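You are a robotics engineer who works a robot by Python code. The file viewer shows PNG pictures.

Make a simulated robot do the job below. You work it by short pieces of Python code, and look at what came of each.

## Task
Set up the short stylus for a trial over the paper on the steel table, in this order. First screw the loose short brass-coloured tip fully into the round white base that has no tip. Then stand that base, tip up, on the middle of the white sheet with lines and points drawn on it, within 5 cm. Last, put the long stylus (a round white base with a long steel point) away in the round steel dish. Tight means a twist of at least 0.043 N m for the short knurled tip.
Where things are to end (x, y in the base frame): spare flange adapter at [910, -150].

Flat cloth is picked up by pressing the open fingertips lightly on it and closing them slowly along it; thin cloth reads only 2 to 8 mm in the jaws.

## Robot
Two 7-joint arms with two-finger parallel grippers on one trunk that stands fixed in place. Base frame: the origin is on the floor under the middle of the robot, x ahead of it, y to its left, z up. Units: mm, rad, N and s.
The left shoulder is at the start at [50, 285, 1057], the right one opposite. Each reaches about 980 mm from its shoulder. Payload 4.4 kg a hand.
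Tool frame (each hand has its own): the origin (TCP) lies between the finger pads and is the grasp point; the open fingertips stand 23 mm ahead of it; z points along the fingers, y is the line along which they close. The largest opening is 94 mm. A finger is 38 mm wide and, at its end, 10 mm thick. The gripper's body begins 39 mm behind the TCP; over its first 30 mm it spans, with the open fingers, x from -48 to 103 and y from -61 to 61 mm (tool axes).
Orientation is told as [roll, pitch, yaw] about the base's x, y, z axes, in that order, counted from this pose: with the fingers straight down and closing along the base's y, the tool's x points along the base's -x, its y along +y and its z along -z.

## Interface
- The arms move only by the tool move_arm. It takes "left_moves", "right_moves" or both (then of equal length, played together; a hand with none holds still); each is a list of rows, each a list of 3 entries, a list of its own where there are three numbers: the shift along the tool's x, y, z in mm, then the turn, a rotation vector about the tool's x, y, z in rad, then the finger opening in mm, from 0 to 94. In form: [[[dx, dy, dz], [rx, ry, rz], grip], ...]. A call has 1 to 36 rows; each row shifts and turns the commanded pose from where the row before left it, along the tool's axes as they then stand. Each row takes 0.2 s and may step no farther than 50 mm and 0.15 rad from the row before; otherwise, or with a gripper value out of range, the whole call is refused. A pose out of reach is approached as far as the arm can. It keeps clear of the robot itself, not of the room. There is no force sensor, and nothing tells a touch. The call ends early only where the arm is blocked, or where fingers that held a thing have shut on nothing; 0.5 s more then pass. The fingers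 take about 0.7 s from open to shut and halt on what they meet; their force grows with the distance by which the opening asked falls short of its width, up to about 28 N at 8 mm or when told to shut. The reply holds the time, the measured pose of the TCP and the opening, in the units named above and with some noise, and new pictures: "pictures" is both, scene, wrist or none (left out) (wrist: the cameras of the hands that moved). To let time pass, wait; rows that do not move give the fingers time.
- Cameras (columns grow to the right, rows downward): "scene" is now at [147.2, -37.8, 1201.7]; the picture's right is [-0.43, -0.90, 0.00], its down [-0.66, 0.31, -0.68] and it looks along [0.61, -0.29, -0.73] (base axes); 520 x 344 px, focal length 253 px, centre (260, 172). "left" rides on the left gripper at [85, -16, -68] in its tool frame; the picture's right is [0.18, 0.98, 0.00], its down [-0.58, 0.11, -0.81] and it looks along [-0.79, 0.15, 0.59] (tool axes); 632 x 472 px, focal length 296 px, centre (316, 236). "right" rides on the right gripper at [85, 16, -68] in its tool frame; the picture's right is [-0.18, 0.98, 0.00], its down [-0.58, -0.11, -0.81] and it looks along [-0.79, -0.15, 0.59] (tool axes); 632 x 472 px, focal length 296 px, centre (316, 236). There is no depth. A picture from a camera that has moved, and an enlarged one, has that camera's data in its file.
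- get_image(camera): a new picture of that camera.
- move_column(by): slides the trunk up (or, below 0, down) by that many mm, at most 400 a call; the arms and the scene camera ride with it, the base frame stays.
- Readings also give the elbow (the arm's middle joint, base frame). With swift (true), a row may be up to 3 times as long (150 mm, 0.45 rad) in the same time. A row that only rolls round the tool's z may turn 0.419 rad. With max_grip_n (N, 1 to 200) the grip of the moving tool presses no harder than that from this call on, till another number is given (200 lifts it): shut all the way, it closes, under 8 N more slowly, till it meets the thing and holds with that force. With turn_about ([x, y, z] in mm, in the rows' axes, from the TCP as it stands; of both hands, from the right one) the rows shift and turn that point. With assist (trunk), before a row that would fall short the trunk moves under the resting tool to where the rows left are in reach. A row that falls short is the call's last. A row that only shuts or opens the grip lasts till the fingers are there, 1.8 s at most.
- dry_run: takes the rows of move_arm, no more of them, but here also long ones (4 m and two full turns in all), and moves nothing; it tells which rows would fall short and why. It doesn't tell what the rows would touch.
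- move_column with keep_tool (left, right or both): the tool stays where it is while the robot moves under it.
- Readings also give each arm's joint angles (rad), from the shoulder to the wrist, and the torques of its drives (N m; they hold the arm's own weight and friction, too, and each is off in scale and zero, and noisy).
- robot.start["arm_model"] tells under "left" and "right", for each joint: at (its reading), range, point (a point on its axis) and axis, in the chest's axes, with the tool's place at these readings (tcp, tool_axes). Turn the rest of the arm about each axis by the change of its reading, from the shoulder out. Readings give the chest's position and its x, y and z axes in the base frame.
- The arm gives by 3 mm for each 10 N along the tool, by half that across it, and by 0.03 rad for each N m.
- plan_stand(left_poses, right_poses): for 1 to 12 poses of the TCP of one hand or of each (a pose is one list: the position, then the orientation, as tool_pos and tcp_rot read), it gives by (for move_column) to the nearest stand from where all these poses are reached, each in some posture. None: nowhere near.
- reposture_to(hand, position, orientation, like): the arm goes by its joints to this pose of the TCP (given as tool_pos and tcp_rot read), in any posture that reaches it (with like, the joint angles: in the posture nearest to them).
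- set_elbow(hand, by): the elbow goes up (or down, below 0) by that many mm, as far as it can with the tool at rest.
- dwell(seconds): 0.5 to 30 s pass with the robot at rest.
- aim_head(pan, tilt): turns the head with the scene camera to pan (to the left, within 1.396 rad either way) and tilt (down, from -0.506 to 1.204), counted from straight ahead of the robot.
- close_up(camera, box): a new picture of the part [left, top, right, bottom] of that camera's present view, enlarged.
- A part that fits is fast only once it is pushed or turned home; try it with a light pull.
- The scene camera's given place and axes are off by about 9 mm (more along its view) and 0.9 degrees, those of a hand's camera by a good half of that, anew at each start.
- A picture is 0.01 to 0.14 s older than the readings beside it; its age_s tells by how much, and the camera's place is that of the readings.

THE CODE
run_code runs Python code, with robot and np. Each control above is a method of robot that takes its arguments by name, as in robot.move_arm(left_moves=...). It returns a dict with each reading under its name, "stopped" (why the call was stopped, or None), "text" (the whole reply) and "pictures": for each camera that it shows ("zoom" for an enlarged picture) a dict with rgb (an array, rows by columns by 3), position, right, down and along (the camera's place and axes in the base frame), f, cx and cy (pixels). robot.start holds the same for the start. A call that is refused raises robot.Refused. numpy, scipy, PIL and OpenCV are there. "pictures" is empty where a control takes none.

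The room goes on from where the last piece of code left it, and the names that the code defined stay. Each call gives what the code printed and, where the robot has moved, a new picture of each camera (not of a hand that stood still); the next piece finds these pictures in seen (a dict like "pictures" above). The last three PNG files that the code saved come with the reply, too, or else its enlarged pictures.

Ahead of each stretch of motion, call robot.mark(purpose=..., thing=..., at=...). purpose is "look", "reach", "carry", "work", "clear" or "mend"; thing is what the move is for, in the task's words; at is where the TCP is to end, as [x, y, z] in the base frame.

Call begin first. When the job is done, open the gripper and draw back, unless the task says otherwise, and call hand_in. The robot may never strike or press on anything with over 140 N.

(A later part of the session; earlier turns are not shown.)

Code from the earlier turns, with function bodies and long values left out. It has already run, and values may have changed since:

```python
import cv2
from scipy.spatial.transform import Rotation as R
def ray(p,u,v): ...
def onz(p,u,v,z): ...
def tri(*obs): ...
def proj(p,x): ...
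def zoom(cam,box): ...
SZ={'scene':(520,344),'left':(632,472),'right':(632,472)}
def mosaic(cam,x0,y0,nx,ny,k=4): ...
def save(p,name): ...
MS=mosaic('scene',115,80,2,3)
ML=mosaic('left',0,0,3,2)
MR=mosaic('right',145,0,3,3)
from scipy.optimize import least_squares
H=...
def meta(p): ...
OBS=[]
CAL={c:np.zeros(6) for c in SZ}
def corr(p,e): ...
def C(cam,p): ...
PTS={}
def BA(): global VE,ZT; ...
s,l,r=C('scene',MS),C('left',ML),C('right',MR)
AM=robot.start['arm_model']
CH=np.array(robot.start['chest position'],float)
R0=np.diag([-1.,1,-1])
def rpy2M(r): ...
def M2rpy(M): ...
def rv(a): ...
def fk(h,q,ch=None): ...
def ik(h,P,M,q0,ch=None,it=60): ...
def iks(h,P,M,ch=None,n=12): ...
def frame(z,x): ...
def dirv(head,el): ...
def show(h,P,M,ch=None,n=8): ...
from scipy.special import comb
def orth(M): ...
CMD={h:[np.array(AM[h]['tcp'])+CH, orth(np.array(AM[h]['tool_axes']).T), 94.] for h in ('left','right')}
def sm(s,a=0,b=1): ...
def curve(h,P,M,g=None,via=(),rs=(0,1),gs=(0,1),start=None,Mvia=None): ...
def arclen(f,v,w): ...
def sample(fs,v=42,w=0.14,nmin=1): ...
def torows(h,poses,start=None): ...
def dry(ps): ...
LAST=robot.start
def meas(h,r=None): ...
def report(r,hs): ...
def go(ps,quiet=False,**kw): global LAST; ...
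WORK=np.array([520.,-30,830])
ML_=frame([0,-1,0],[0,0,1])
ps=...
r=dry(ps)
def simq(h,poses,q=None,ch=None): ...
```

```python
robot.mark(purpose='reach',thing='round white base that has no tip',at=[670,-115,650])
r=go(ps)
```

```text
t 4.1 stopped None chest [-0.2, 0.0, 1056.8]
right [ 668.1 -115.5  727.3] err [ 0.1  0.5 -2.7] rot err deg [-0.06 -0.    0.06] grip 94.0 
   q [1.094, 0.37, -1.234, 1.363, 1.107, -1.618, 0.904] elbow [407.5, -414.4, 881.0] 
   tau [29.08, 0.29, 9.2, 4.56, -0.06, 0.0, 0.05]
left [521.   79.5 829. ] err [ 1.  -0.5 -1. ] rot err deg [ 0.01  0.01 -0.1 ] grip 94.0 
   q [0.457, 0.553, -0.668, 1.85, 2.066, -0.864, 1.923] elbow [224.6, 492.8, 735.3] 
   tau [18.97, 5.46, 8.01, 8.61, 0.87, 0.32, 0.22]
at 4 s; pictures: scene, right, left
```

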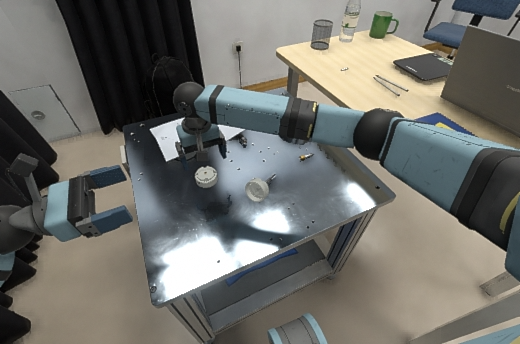

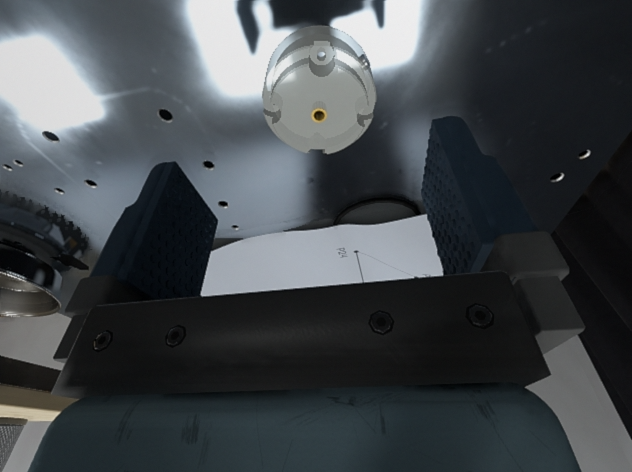

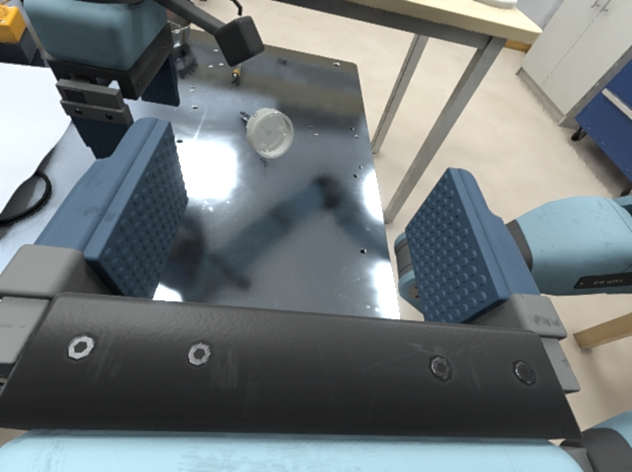

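```python
print(LAST['text'])
for h in ('left','right'): print(fk(h,LAST[h+'_joint angles'],np.array(LAST['chest position']))[0], seen[h]['position'])
MR1=mosaic('right',0,0,3,2,k=3); ML1=mosaic('left',120,40,2,2,k=4)
def annot(cam,m,name,extra={}):
    im=np.ascontiguousarray(m['rgb']).copy(); q=C(cam,m)
    for n,x in {**PTS,**extra}.items():
        if (x-q['position'])@q['along']<10: continue
        u,v=proj(q,x)
        if 0<u<im.shape[1] and 0<v<im.shape[0]:
            cv2.circle(im,(int(u),int(v)),2,(255,0,0),-1); cv2.putText(im,n,(int(u)+14,int(v)-12),0,0.6,(255,0,0),1); print(n,np.array([u,v]),end='; ')
    print(); save(im,name)
annot('right',MR1,'mr.png'); annot('left',ML1,'ml.png')
```

```text
t: 4.1
left_tool_pos: [521.0, 79.5, 829.0]
left_tcp_rot: [-2.099, 1.571, -0.53]
left_gripper_width: 94.0
left_joint angles: [0.457, 0.553, -0.668, 1.85, 2.066, -0.864, 1.923]
left_joint torques: [18.97, 5.46, 8.01, 8.61, 0.87, 0.32, 0.22]
left_elbow: [224.6, 492.8, 735.3]
right_tool_pos: [668.1, -115.5, 727.3]
right_tcp_rot: [-0.001, 0.0, 0.001]
right_gripper_width: 94.0
right_joint angles: [1.094, 0.37, -1.234, 1.363, 1.107, -1.618, 0.904]
right_joint torques: [29.08, 0.29, 9.2, 4.56, -0.06, 0.0, 0.05]
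right_elbow: [407.5, -414.4, 881.0]
left joints allow a turn about the tool's z of: [5.061, -1.571]
right joints allow a turn about the tool's z of: [2.618, -3.84]
trunk travel left (down, up): [-136.0, 427.0]
chest position: [-0.2, 0.0, 1056.8]
chest axes: [[1.0, 0.0, 0.0001], [0.0, 1.0, -0.0001], [-0.0001, 0.0001, 1.0]]
head pan, tilt: [-0.443, 0.822]
[520.59  79.71 827.9 ] [536.2 148.7 915.6]
[ 667.35 -115.61  727.17] [583.1 -99.6 797.2]
A [156.86 411.22]; B [275.38 550.8 ]; C [407.31 648.06]; D [181.45 572.39]; E [ 59.17 488.4 ]; F [ 26.75 501.35]; G [496.14 349.08]; H [626.  496.5]; I [670.48 613.26]; J [705.58 681.91]; K [1663.41  535.7 ]; L [1745.15  466.8 ]; W [1454.2   820.76]; X [1471.    837.07]; 
A [318.7  273.63]; B [209.3  243.68]; C [ 85.64 234.21]; D [226.01 201.26]; E [307.07 209.66]; F [309.18 193.99]; G [260.79 406.28]; H [122.98 401.17]; M [378.8  112.74]; N [419.52 104.58]; O [397.21  50.43]; P [774.73 350.28]; Q [794.01 380.43]; R [934.78 354.83]; S [955.74 386.7 ]; T [971.26 508.04]; U [952.35 541.11];
at 4 s; pictures: mr.png, ml.png
```

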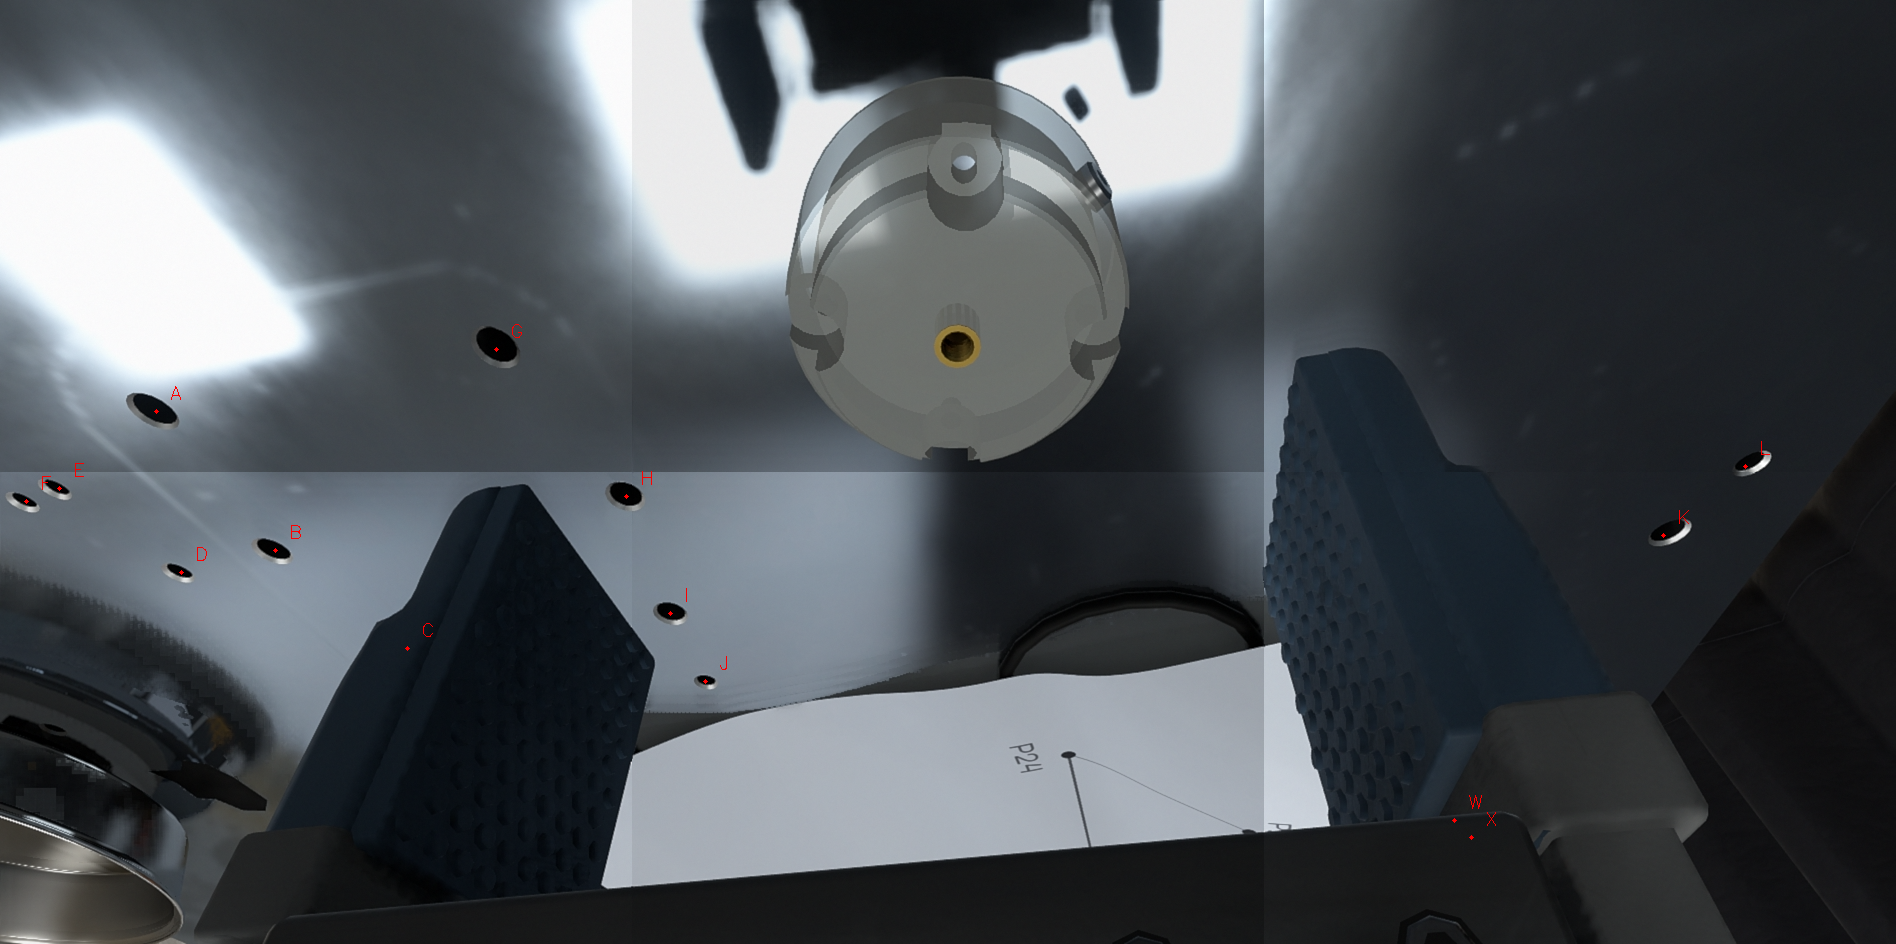

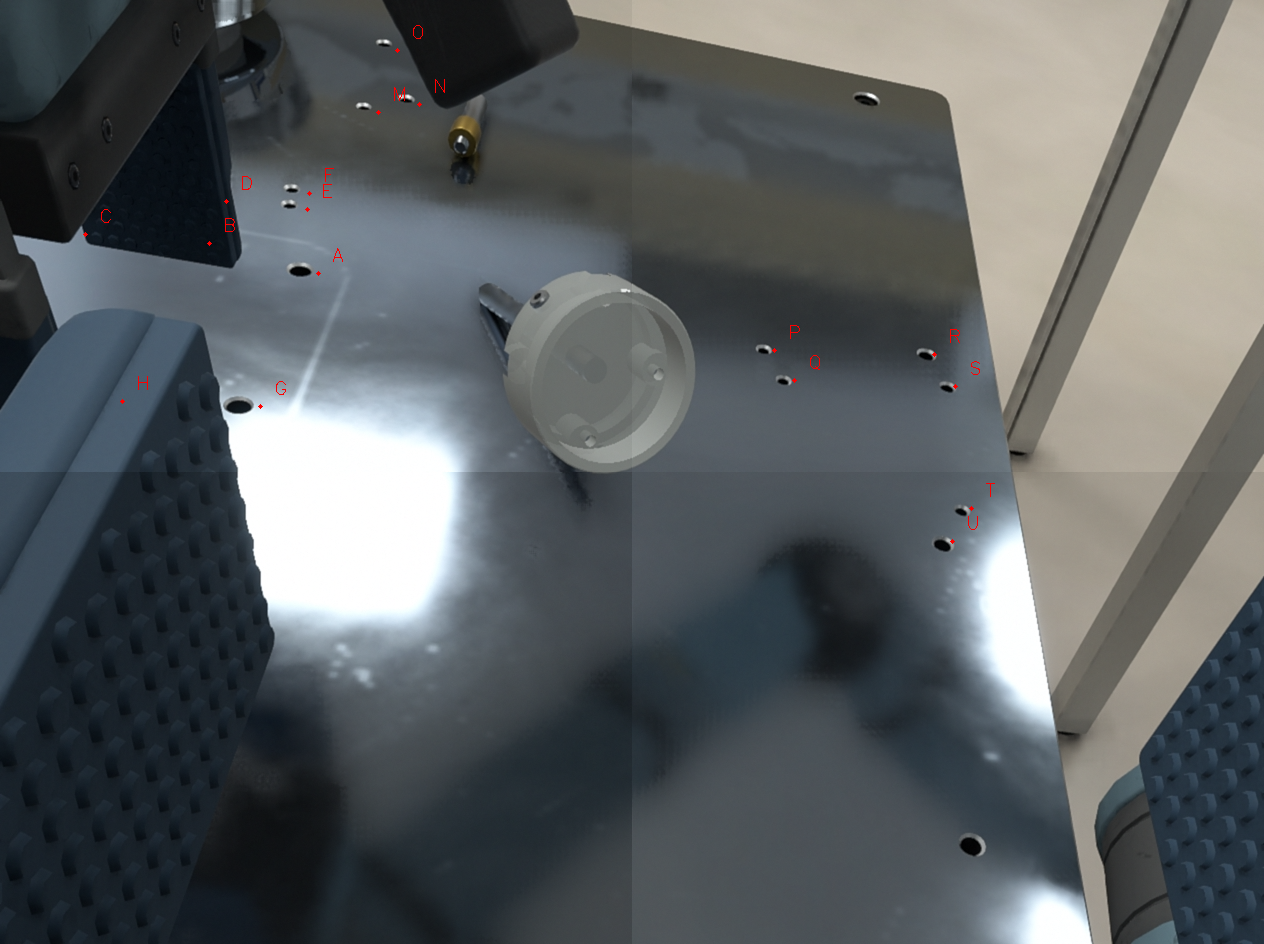

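```python
def addobs(cam,vw,m,d):
    for n,(u,v) in d.items(): OBS.append((cam,vw,meta(m),n,u,v))
addobs('right','right1',MR1,dict(A=(153,410),B=(272.5,550),D=(178.5,572),E=(55,488.5),F=(23,501.5),G=(496.5,346.5),H=(624.5,495.5),I=(670,612.5),J=(706,681.5),K=(1670,532),L=(1753,462.5)))
addobs('left','left1',ML1,dict(A=(300,269.5),E=(289.5,204),F=(291.5,188),G=(238.5,405),M=(363.5,106),N=(406,98),O=(384,43),P=(764,349),Q=(784,380),R=(926,354),S=(947.5,386.5),T=(963,510.5),U=(943.5,544.5),Y=(866.5,99),Z=(972.5,844.5)))
addobs('right','right0',MR,dict(Y=(71.5,392.5))); addobs('scene','scene0',MS,dict(Z=(414.5,725.5)))
BA()
def V(cam,vw,m): return corr(m,CAL[cam]+VE[vw])
s,l,r,r1,l1=V('scene','scene0',MS),V('left','left0',ML),V('right','right0',MR),V('right','right1',MR1),V('left','left1',ML1)
print(VE)
bh,e=tri((s,361.5,370),(l,970,429.5),(r1,957.5,346.5)); print('base hole',bh,e)
print('tip point',tri((s,797,295.5),(r,544,800.5)))
print('thread end',tri((r,683,790.5),(l1,460.5,146)))
def circ(c,ax,rad,n=90):
    F=frame(ax,[0.3,0.5,0.1]); t=np.linspace(0,2*np.pi,n,endpoint=False)
    return np.array(c)+rad*(np.outer(np.cos(t),F[:,0])+np.outer(np.sin(t),F[:,1]))
def draw(q,pts,im=None,col=(255,0,0),rad=1):
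    im=np.ascontiguousarray(q['rgb']).copy() if im is None else im
    for x in pts:
        u,v=proj(q,x)
        if abs(u)<1e4 and abs(v)<1e4: cv2.circle(im,(int(round(u)),int(round(v))),rad,col,-1)
    return im
b0=np.r_[bh[:2],ZT]; Z=[0,0,1]
im=draw(r1,np.vstack([circ(b0,Z,34),circ(b0+[0,0,24],Z,34),circ(bh,Z,29),circ(bh,Z,4.2)]))
p,m=meas('right')
im=draw(r1,[p+m@np.array([sx*16,sy*47,z]) for sx in(-1,1) for sy in (-1,1) for z in (23,0,-20,-38)],im,(0,255,0),3)
save(im,'mr.png')
```

```text
scene [-0.28  0.48  7.41] [ 0.07  0.05 -0.3 ] sd [1.63 1.64 2.56] [0.12 0.11 0.1 ]
left [ 3.17 -1.35  7.96] [ 0.1   0.06 -0.5 ] sd [1.69 0.91 1.85] [0.08 0.08 0.09]
right [ 2.74  1.48 -0.81] [-0.38  0.15  0.16] sd [1.33 0.92 2.12] [0.1  0.08 0.08]
table 620.5523890747829 1.5489020108132017 rms px 0.2600495602718969 max 1.3084782192362354
{'left0': array([ 0.53,  0.17, -0.48,  0.  ,  0.  ,  0.  ]), 'left1': array([-0.38, -0.24,  0.66, -0.  , -0.  , -0.  ]), 'right0': array([ 0.26,  0.22, -0.41, -0.  , -0.  , -0.  ]), 'right1': array([-0.14, -0.15,  0.39,  0.  ,  0.  ,  0.  ]), 'scene0': array([-0.  ,  0.01,  0.04,  0.  ,  0.  , -0.  ])}
base hole [ 673.17 -111.61  653.18] [0.3, 0.2, 0.2]
tip point (array([ 630.82, -466.4 ,  622.96]), [0.4, 0.4])
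thread end (array([ 629.24, -406.26,  628.55]), [0.0, 0.0])
at 4 s; pictures: mr.png
```

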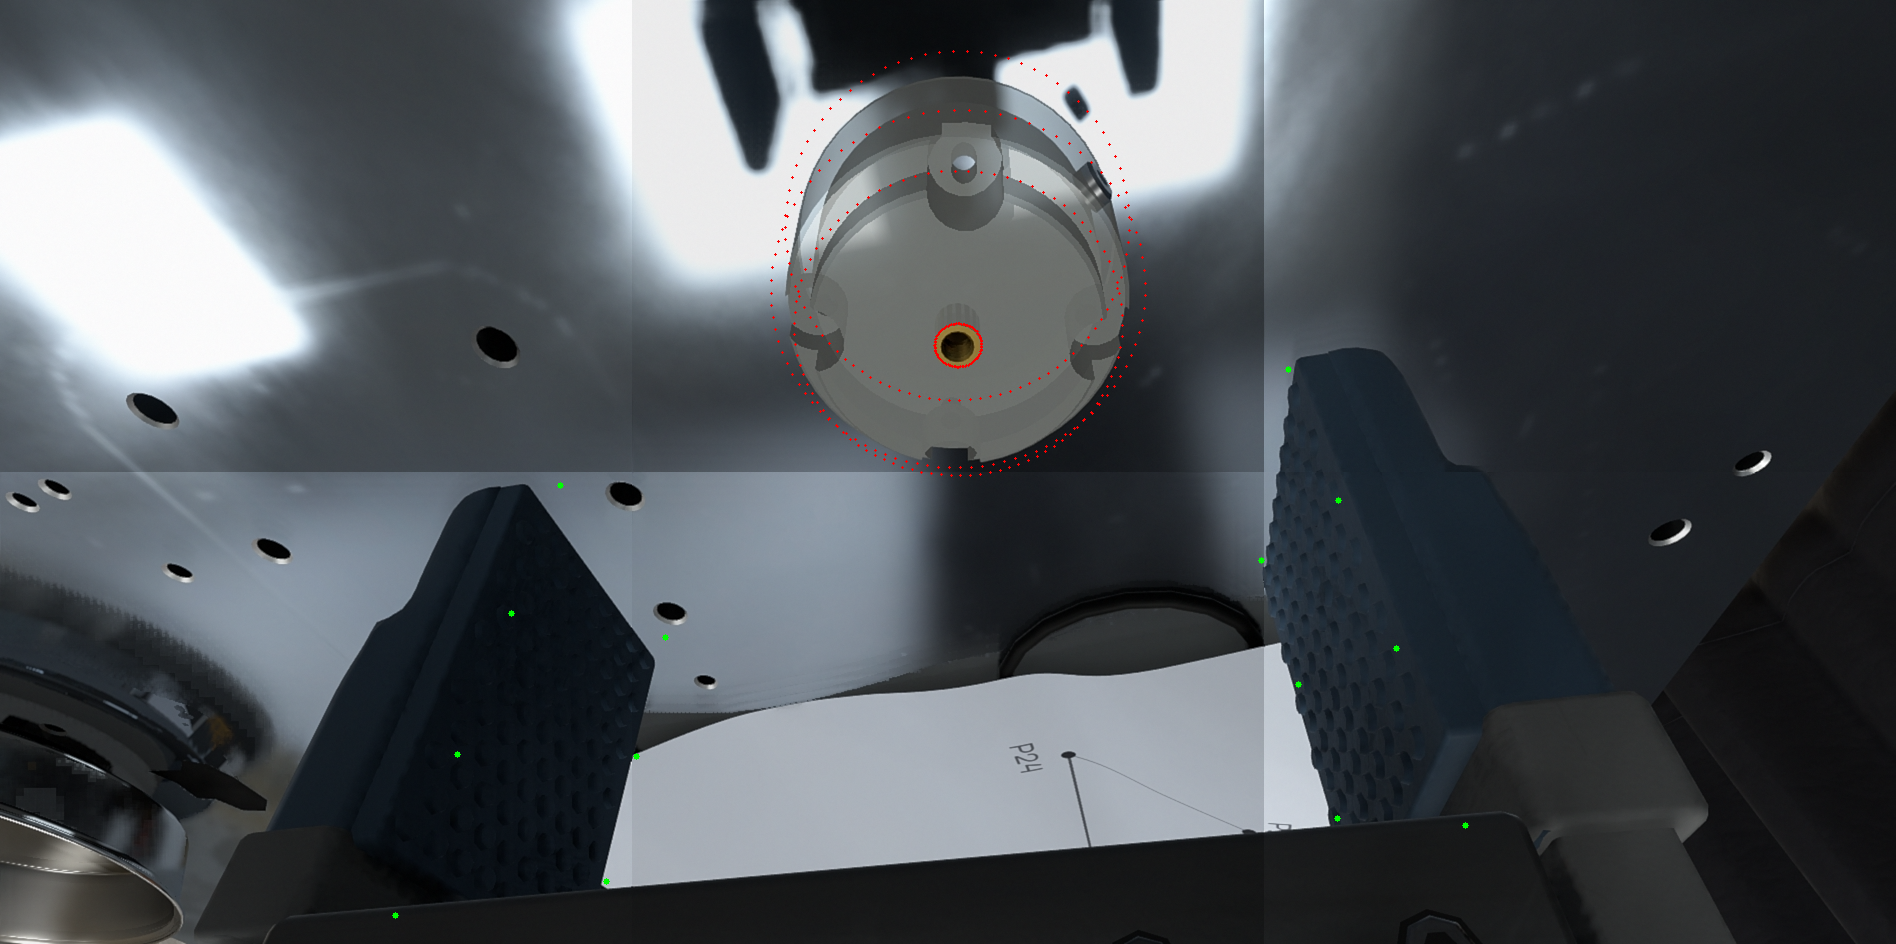

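```python
robot.mark(purpose='reach',thing='round white base that has no tip',at=[673,-112,651])
ps=sample({'right':curve('right',[673.3,-112,653],R0,via=[[673.3,-112,700]])},v=28)
ps['right'].append([*ps['right'][-1][:2],0])
r=go(ps)
```

```text
t 6.3 stopped None chest [-2.8, 0.5, 1057.0]
right [ 673.4 -108.7  666.5] err [ 0.1  3.3 13.5] rot err deg [ 1.84 -0.85  0.36] grip 56.6 
   q [1.021, 0.332, -1.241, 1.258, 1.054, -1.494, 0.845] elbow [397.5, -402.9, 850.5] 
   tau [11.67, 5.43, -1.78, -1.32, -0.67, -1.6, -0.03]
at 6 s; pictures: scene, right, left
```

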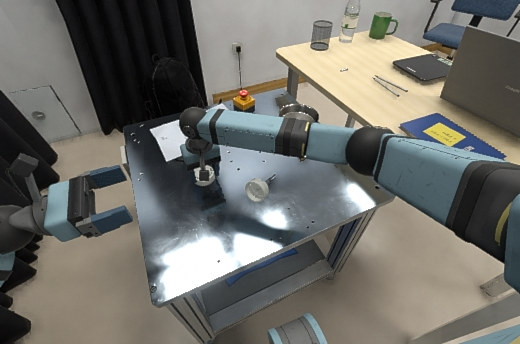

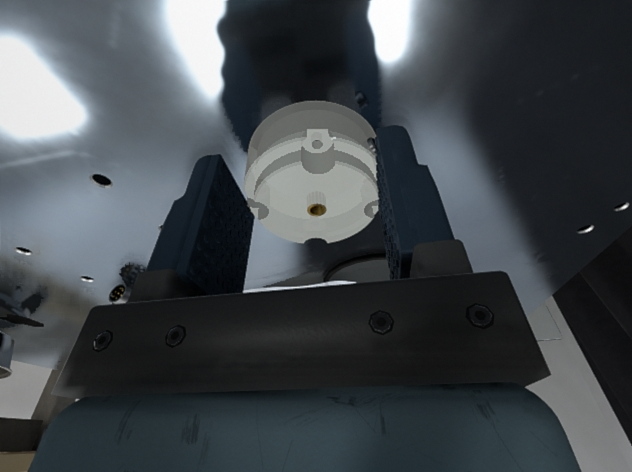

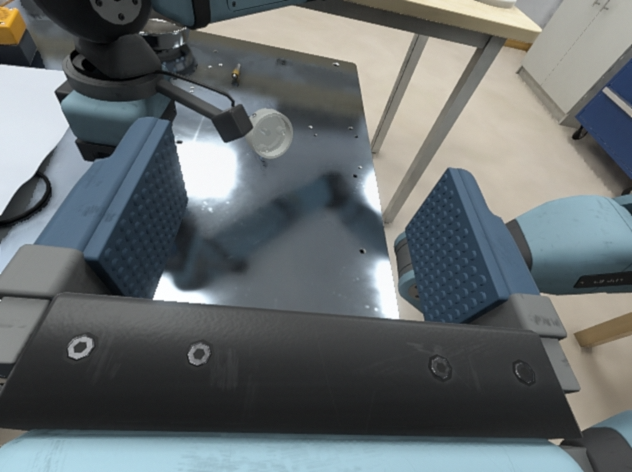

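```python
print(LAST['text']); a=zoom('right',[190,80,450,275])
```

```text
t: 6.3
left_tool_pos: [518.7, 79.8, 830.6]
left_tcp_rot: [-1.456, 1.567, 0.111]
left_gripper_width: 94.0
left_joint angles: [0.457, 0.553, -0.668, 1.85, 2.065, -0.864, 1.923]
left_joint torques: [18.91, 5.75, 9.19, 7.74, 0.76, 0.41, 0.33]
left_elbow: [224.6, 492.8, 735.3]
right_tool_pos: [673.4, -108.7, 666.5]
right_tcp_rot: [0.032, -0.015, 0.006]
right_gripper_width: 56.6
right_joint angles: [1.021, 0.332, -1.241, 1.258, 1.054, -1.494, 0.845]
right_joint torques: [11.67, 5.43, -1.78, -1.32, -0.67, -1.6, -0.03]
right_elbow: [397.5, -402.9, 850.5]
right joints allow a turn about the tool's z of: [2.793, -3.84]
trunk travel left (down, up): [-136.0, 427.0]
chest position: [-2.8, 0.5, 1057.0]
chest axes: [[1.0, 0.0, 0.0027], [0.0, 1.0, -0.0006], [-0.0027, 0.0006, 1.0]]
head pan, tilt: [-0.443, 0.822]
at 6 s; pictures: 056_zoom.png
```

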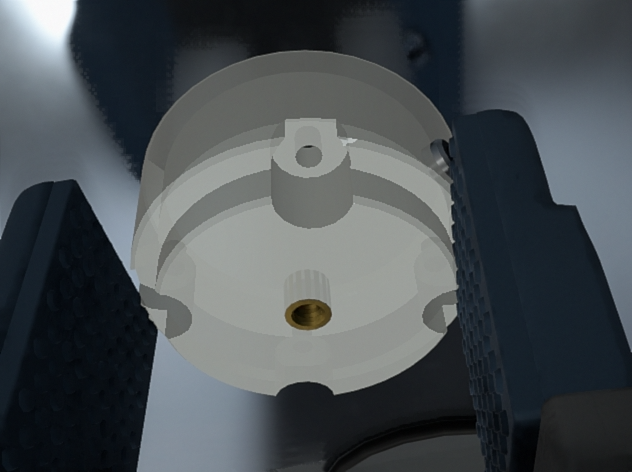

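```python
def hold(h,g=None,n=1): return [[CMD[h][0],CMD[h][1],CMD[h][2] if g is None else g]]*n
def grip(h,g,**kw): return go({h:hold(h,g)},pictures='none',**kw)
robot.mark(purpose='mend',thing='round white base that has no tip',at=[673,-112,651])
P=CMD['right'][0]
r=go({'right':[[P+[0,0,10],R0,0],[P+[0,0,16],R0,0]]},pictures='none')
r=grip('right',80)
r=go(sample({'right':curve('right',P,R0)},v=14),pictures='none')
if abs(r['right_tool_pos'][2]-651)<3.5: r=grip('right',0)
```

```text
t 7.2 stopped None chest [0.0, -0.2, 1056.8]
right [ 673.9 -112.4  666.7] err [ 0.6 -0.4 -2.3] rot err deg [-0.17 -0.23  0.34] grip 56.3 
   q [1.045, 0.335, -1.272, 1.264, 1.065, -1.52, 0.862] elbow [401.2, -407.0, 858.5] 
   tau [30.32, 0.11, 8.97, 4.78, 0.04, -0.14, 0.02]
t 7.7 stopped None chest [-0.1, -0.2, 1057.0]
right [ 674.3 -111.9  667.7] err [ 1.   0.1 -1.3] rot err deg [-0.17 -0.23  0.34] grip 80.4 
   q [1.045, 0.335, -1.272, 1.265, 1.065, -1.52, 0.862] elbow [401.8, -407.6, 859.2] 
   tau [30.04, 0.13, 8.33, 4.51, -0.04, -0.06, -0.05]
t 8.6 stopped None chest [-0.1, -0.2, 1057.0]
right [ 673.5 -112.7  652. ] err [ 0.2 -0.7 -1. ] rot err deg [-0.17 -0.12  0.34] grip 80.4 
   q [1.028, 0.326, -1.278, 1.241, 1.052, -1.497, 0.852] elbow [397.0, -401.3, 854.1] 
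   tau [29.71, -0.71, 8.27, 4.6, -0.06, -0.02, -0.02]
t 9.7 stopped None chest [-0.1, -0.2, 1057.0]
right [ 673.5 -112.5  652.3] err [ 0.2 -0.5 -0.7] rot err deg [-0.17 -0.23  0.34] grip 61.1 
   q [1.028, 0.326, -1.276, 1.241, 1.051, -1.497, 0.852] elbow [396.3, -404.4, 851.2] 
   tau [29.2, -0.4, 8.51, 4.4, 0.0, -0.04, -0.01]
at 10 s; pictures: scene, right, left
```

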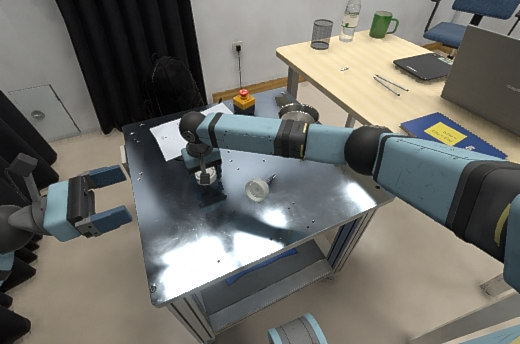

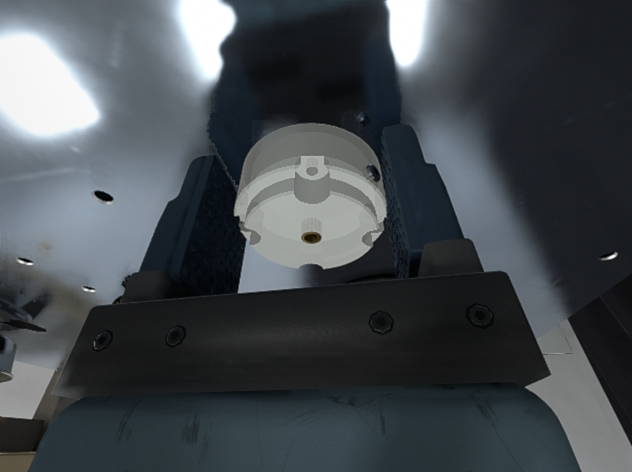

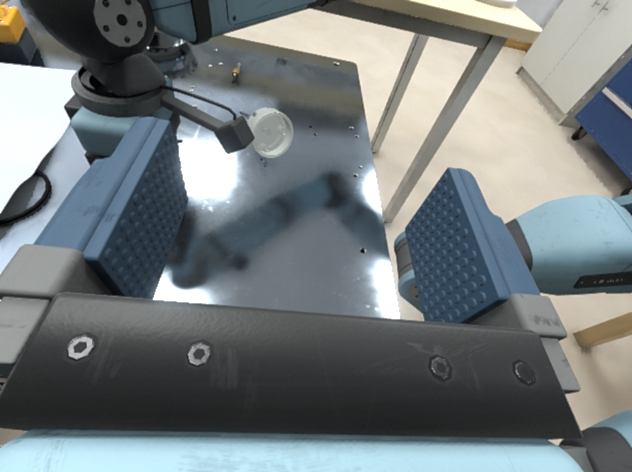

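```python
MR2=mosaic('right',0,100,3,2,k=3); annot('right',MR2,'mr.png',{'bh':bh})
POSE={'right2':meas('right')}; print(POSE, MR2['position'])
MRh=frame([0,1,0],[-1,0,0])
ps=sample({'right':curve('right',[520,-19,831],MRh,via=[[673,-112,760],[560,-90,831]],rs=(0.1,0.95))})
print(len(ps['right'])); dry(ps); simq('right',ps['right'])
```

```text
B [ 81.8  485.05]; C [272.16 568.43]; G [316.88 293.95]; H [514.63 435.67]; I [588.43 538.3 ]; J [640.24 595.34]; K [1829.03  467.83]; V [228.7  813.06]; W [1518.74  701.32]; X [1535.52  713.38]; bh [927.55 373.82]; 
{'right2': (array([ 673.5, -112.5,  652.3]), array([[-1.  , -0.01,  0.  ],
       [-0.01,  1.  , -0.  ],
       [-0.  , -0.  , -1.  ]]))} [587.4 -96.4 719.1]
15
every row is in reach
0 [ 1.04  0.33 -1.27  1.27  1.06 -1.52  0.87] 0.0 [ 400.75 -404.64  859.58]
3 [ 0.99  0.44 -1.1   1.46  1.24 -1.44  0.86] 0.0 [ 378.11 -448.26  852.15]
6 [ 0.85  0.52 -0.92  1.63  1.44 -1.26  0.81] 0.0 [ 338.2  -479.09  821.46]
9 [ 0.67  0.52 -0.77  1.76  1.64 -1.07  0.71] 0.0 [ 291.39 -482.27  776.02]
12 [ 0.48  0.42 -0.65  1.82  1.84 -0.92  0.5 ] 0.0 [ 242.   -446.56  720.69]
14 [ 0.44  0.38 -0.64  1.83  1.86 -0.88  0.47] 0.0 [ 231.64 -430.02  707.67]
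at 10 s; pictures: scene, mr.png
```

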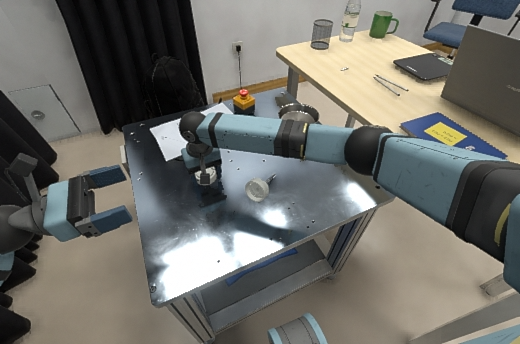

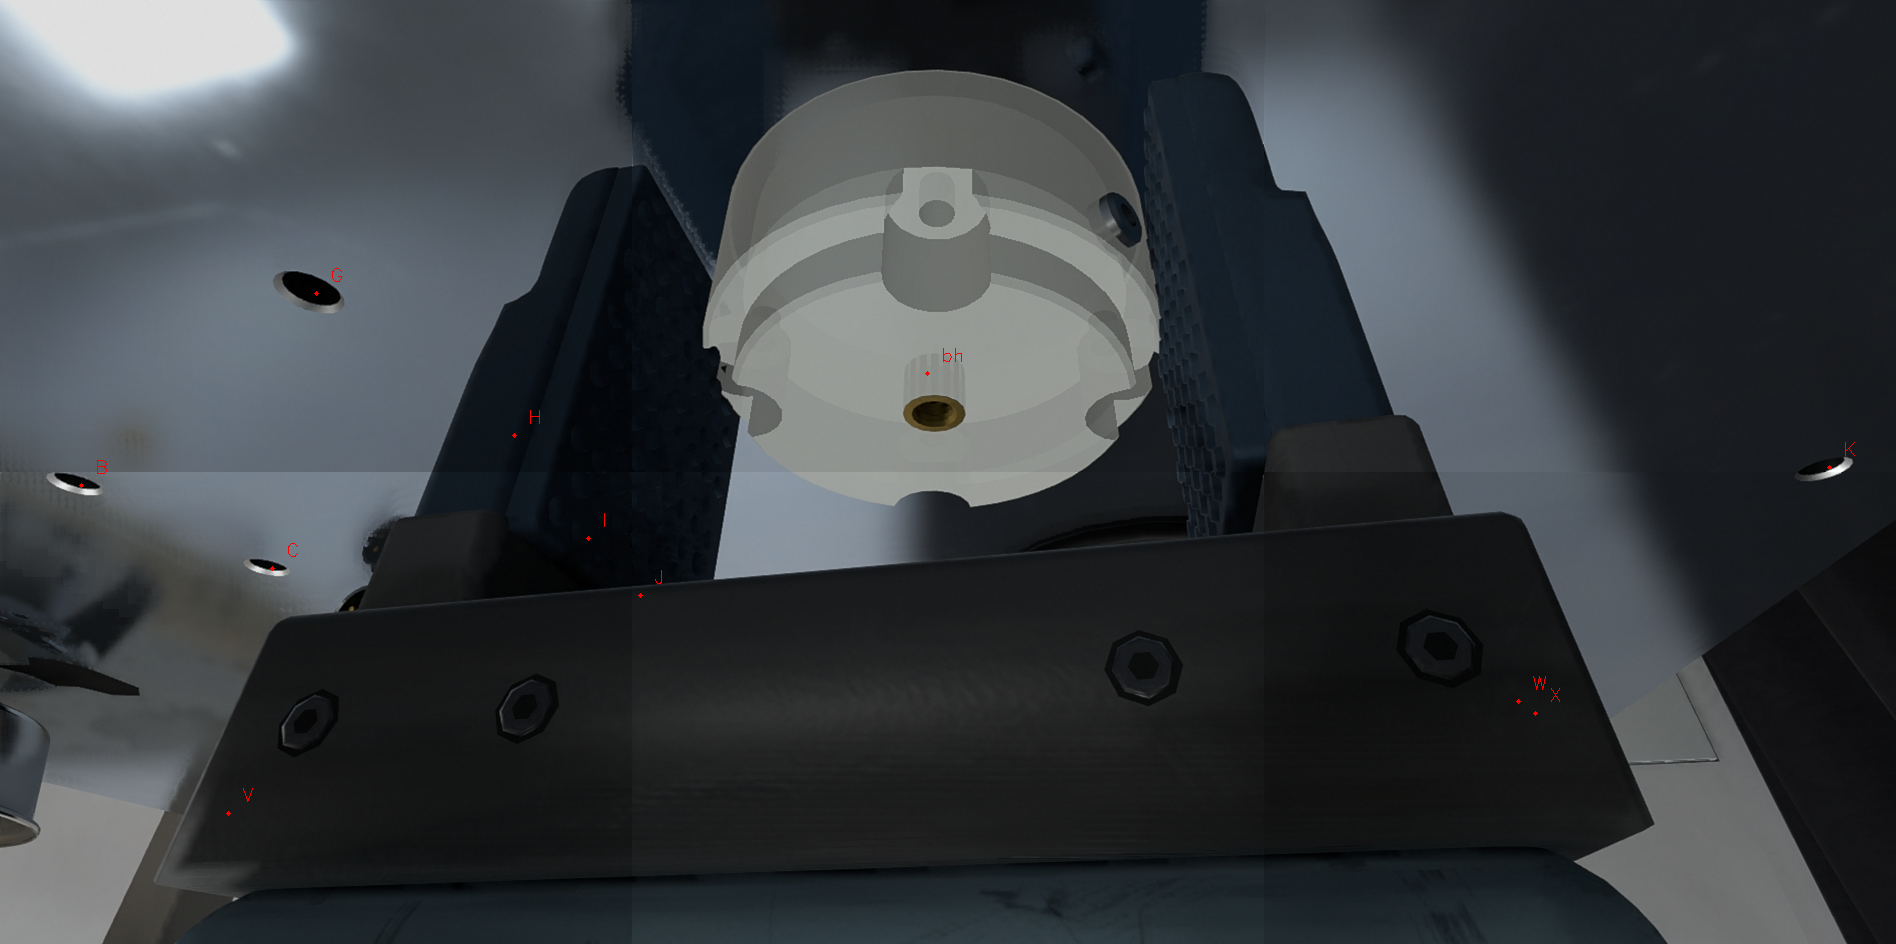

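```python
addobs('right','right2',MR2,dict(B=(75,483.5),C=(266.5,567),G=(308.5,291.5),K=(1824,469)))
BA()
r2=V('right','right2',MR2); hb=onz(r2,934,413,653.2); print('hole now',hb)
sc=C('scene',seen['scene']); lf=C('left',seen['left']); r0=C('right',robot.start['pictures']['right'])
for z in (700,720,740,760):
    print(z,'scene',onz(sc,277,50,z),onz(sc,340,101,z),onz(C('scene',robot.start['pictures']['scene']),500,226,z),'left',onz(lf,530,30,z),onz(lf,390,0,z),'right',onz(r0,0,60,z),onz(r0,110,212,z))
a=zoom('left',[300,0,632,248]); save(a,'a.png'); save(cv2.resize(robot.start['pictures']['scene']['rgb'],None,fx=2,fy=2),'b.png')
```

```text
scene [-0.62  0.55  8.11] [ 0.07  0.07 -0.3 ] sd [1.61 1.62 2.51] [0.12 0.11 0.1 ]
left [ 3.16 -1.44  8.36] [ 0.11  0.04 -0.5 ] sd [1.68 0.89 1.83] [0.08 0.08 0.09]
right [ 3.24  1.6  -0.62] [-0.37  0.13  0.13] sd [1.27 0.82 2.11] [0.09 0.08 0.07]
table 620.7291292176003 1.5180315207440778 rms px 0.2583707236252129 max 1.35726503285116
hole now [ 682.08 -111.45  653.2 ]
700 scene [1263.79 -656.48  700.  ] [ 763.57 -650.17  700.  ] [ 191.74 -654.78  700.  ] left [-114.9  -817.91  700.  ] [ 308.04 -773.01  700.  ] right [ 342.07 -620.73  700.  ] [ 530.01 -674.04  700.  ]
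720 scene [1218.88 -631.55  720.  ] [ 738.87 -625.49  720.  ] [ 190.14 -629.93  720.  ] left [ -52.91 -725.82  720.  ] [ 329.49 -685.23  720.  ] right [ 337.27 -599.59  720.  ] [ 510.99 -648.87  720.  ]
740 scene [1173.97 -606.62  740.  ] [ 714.17 -600.82  740.  ] [ 188.53 -605.09  740.  ] left [   9.08 -633.74  740.  ] [ 350.95 -597.44  740.  ] right [ 332.46 -578.45  740.  ] [ 491.97 -623.7   740.  ]
760 scene [1129.06 -581.7   760.  ] [ 689.46 -576.15  760.  ] [ 186.93 -580.25  760.  ] left [  71.07 -541.65  760.  ] [ 372.41 -509.66  760.  ] right [ 327.66 -557.31  760.  ] [ 472.95 -598.53  760.  ]
at 10 s; pictures: a.png, b.png
```

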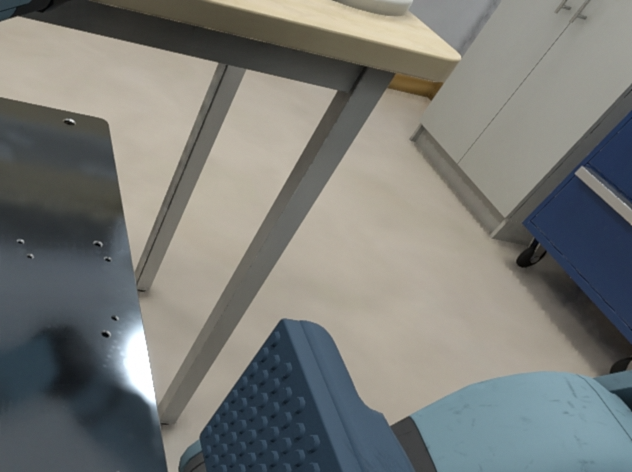

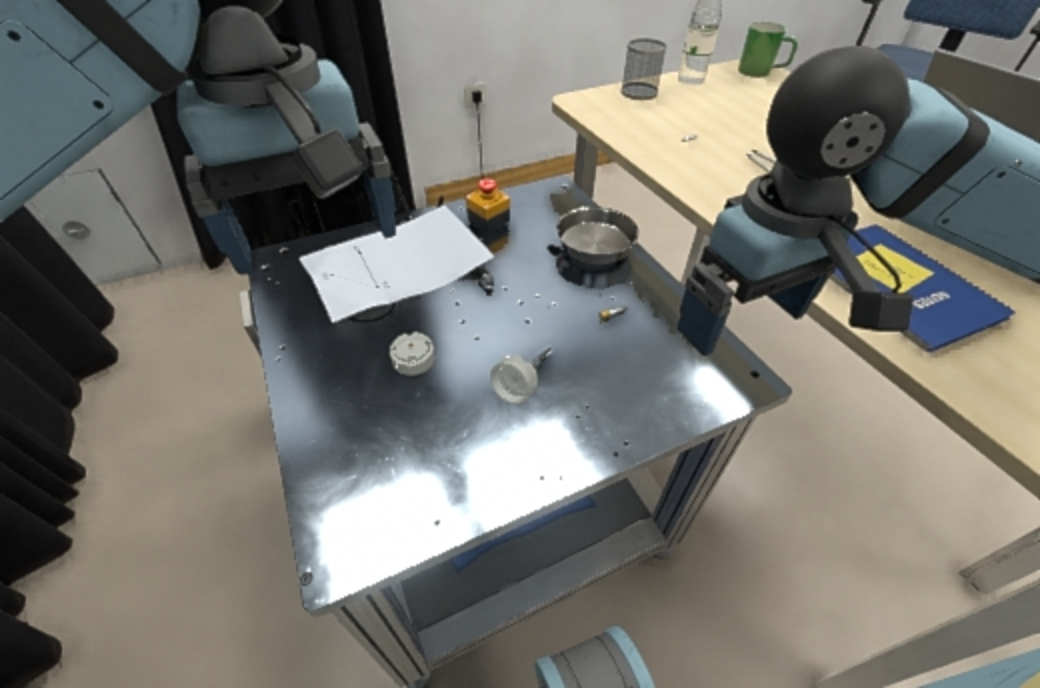

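```python
robot.mark(purpose='carry',thing='round white base that has no tip',at=[511,-19,830])
ps=sample({'right':curve('right',[511.5,-19,831],MRh,via=[[673,-112,760],[555,-80,831]],rs=(0.1,0.95))})
r=go(ps,pictures='none')
```

```text
t 13.1 stopped None chest [0.1, 0.1, 1056.8]
right [510.9 -19.3 830.7] err [-0.6 -0.3 -0.3] rot err deg [ 0.13  0.06 -0.  ] grip 61.1 
   q [0.422, 0.386, -0.641, 1.852, 1.848, -0.88, 0.473] elbow [227.8, -430.9, 704.8] 
   tau [19.22, 1.44, 5.45, 8.23, 0.86, 0.37, -0.08]
at 13 s; pictures: scene, right
```

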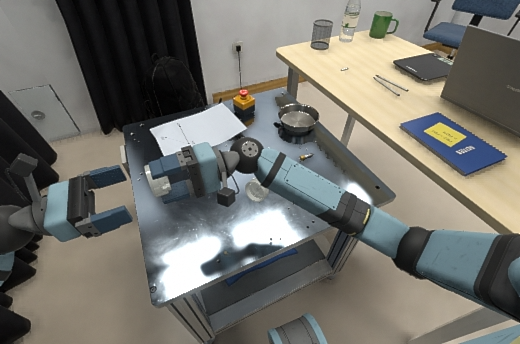

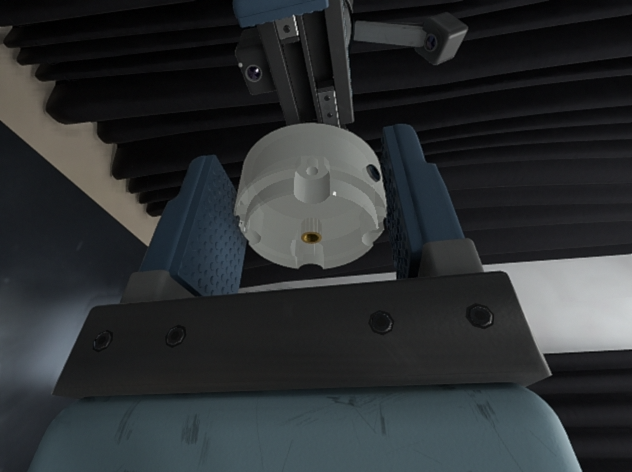

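```python
def fkm(h,r=None):
    r=r or LAST
    p,m,_,_=fk(h,r[h+'_joint angles'],np.zeros(3)); A=orth(np.array(r['chest axes']).T)
    return A@p+np.array(r['chest position']),A@orth(m)
for h in('left','right'): print(meas(h)[0],fkm(h)[0])
ST3=LAST
ML3=mosaic('left',0,0,3,3,k=3); MS3=mosaic('scene',40,130,2,2,k=6); MR3=mosaic('right',105,0,2,2,k=3)
def fpts(h,st=None):
    st=st or LAST; p,m=meas(h,st); g=st[h+'_gripper_width']/2+1.5
    return [p+m@np.array([sx*18,sy*g,23]) for sx in(-1,1) for sy in (-1,1)]
p,m=meas('right'); cb=p+m@np.array([-8.5,0,31.3])
for c,M_,n in (('left',ML3,'ml.png'),('scene',MS3,'ms.png'),('right',MR3,'mr.png')):
    q=C(c,M_); im=draw(q,circ(cb,m[:,2],31)); im=draw(q,fpts('left')+fpts('right'),im,(0,255,0),2); save(im,n)
```

```text
[520.7  79.4 828.8] [520.46  80.32 828.13]
[510.9 -19.3 830.7] [511.91 -19.4  830.3 ]
at 13 s; pictures: ml.png, ms.png, mr.png
```

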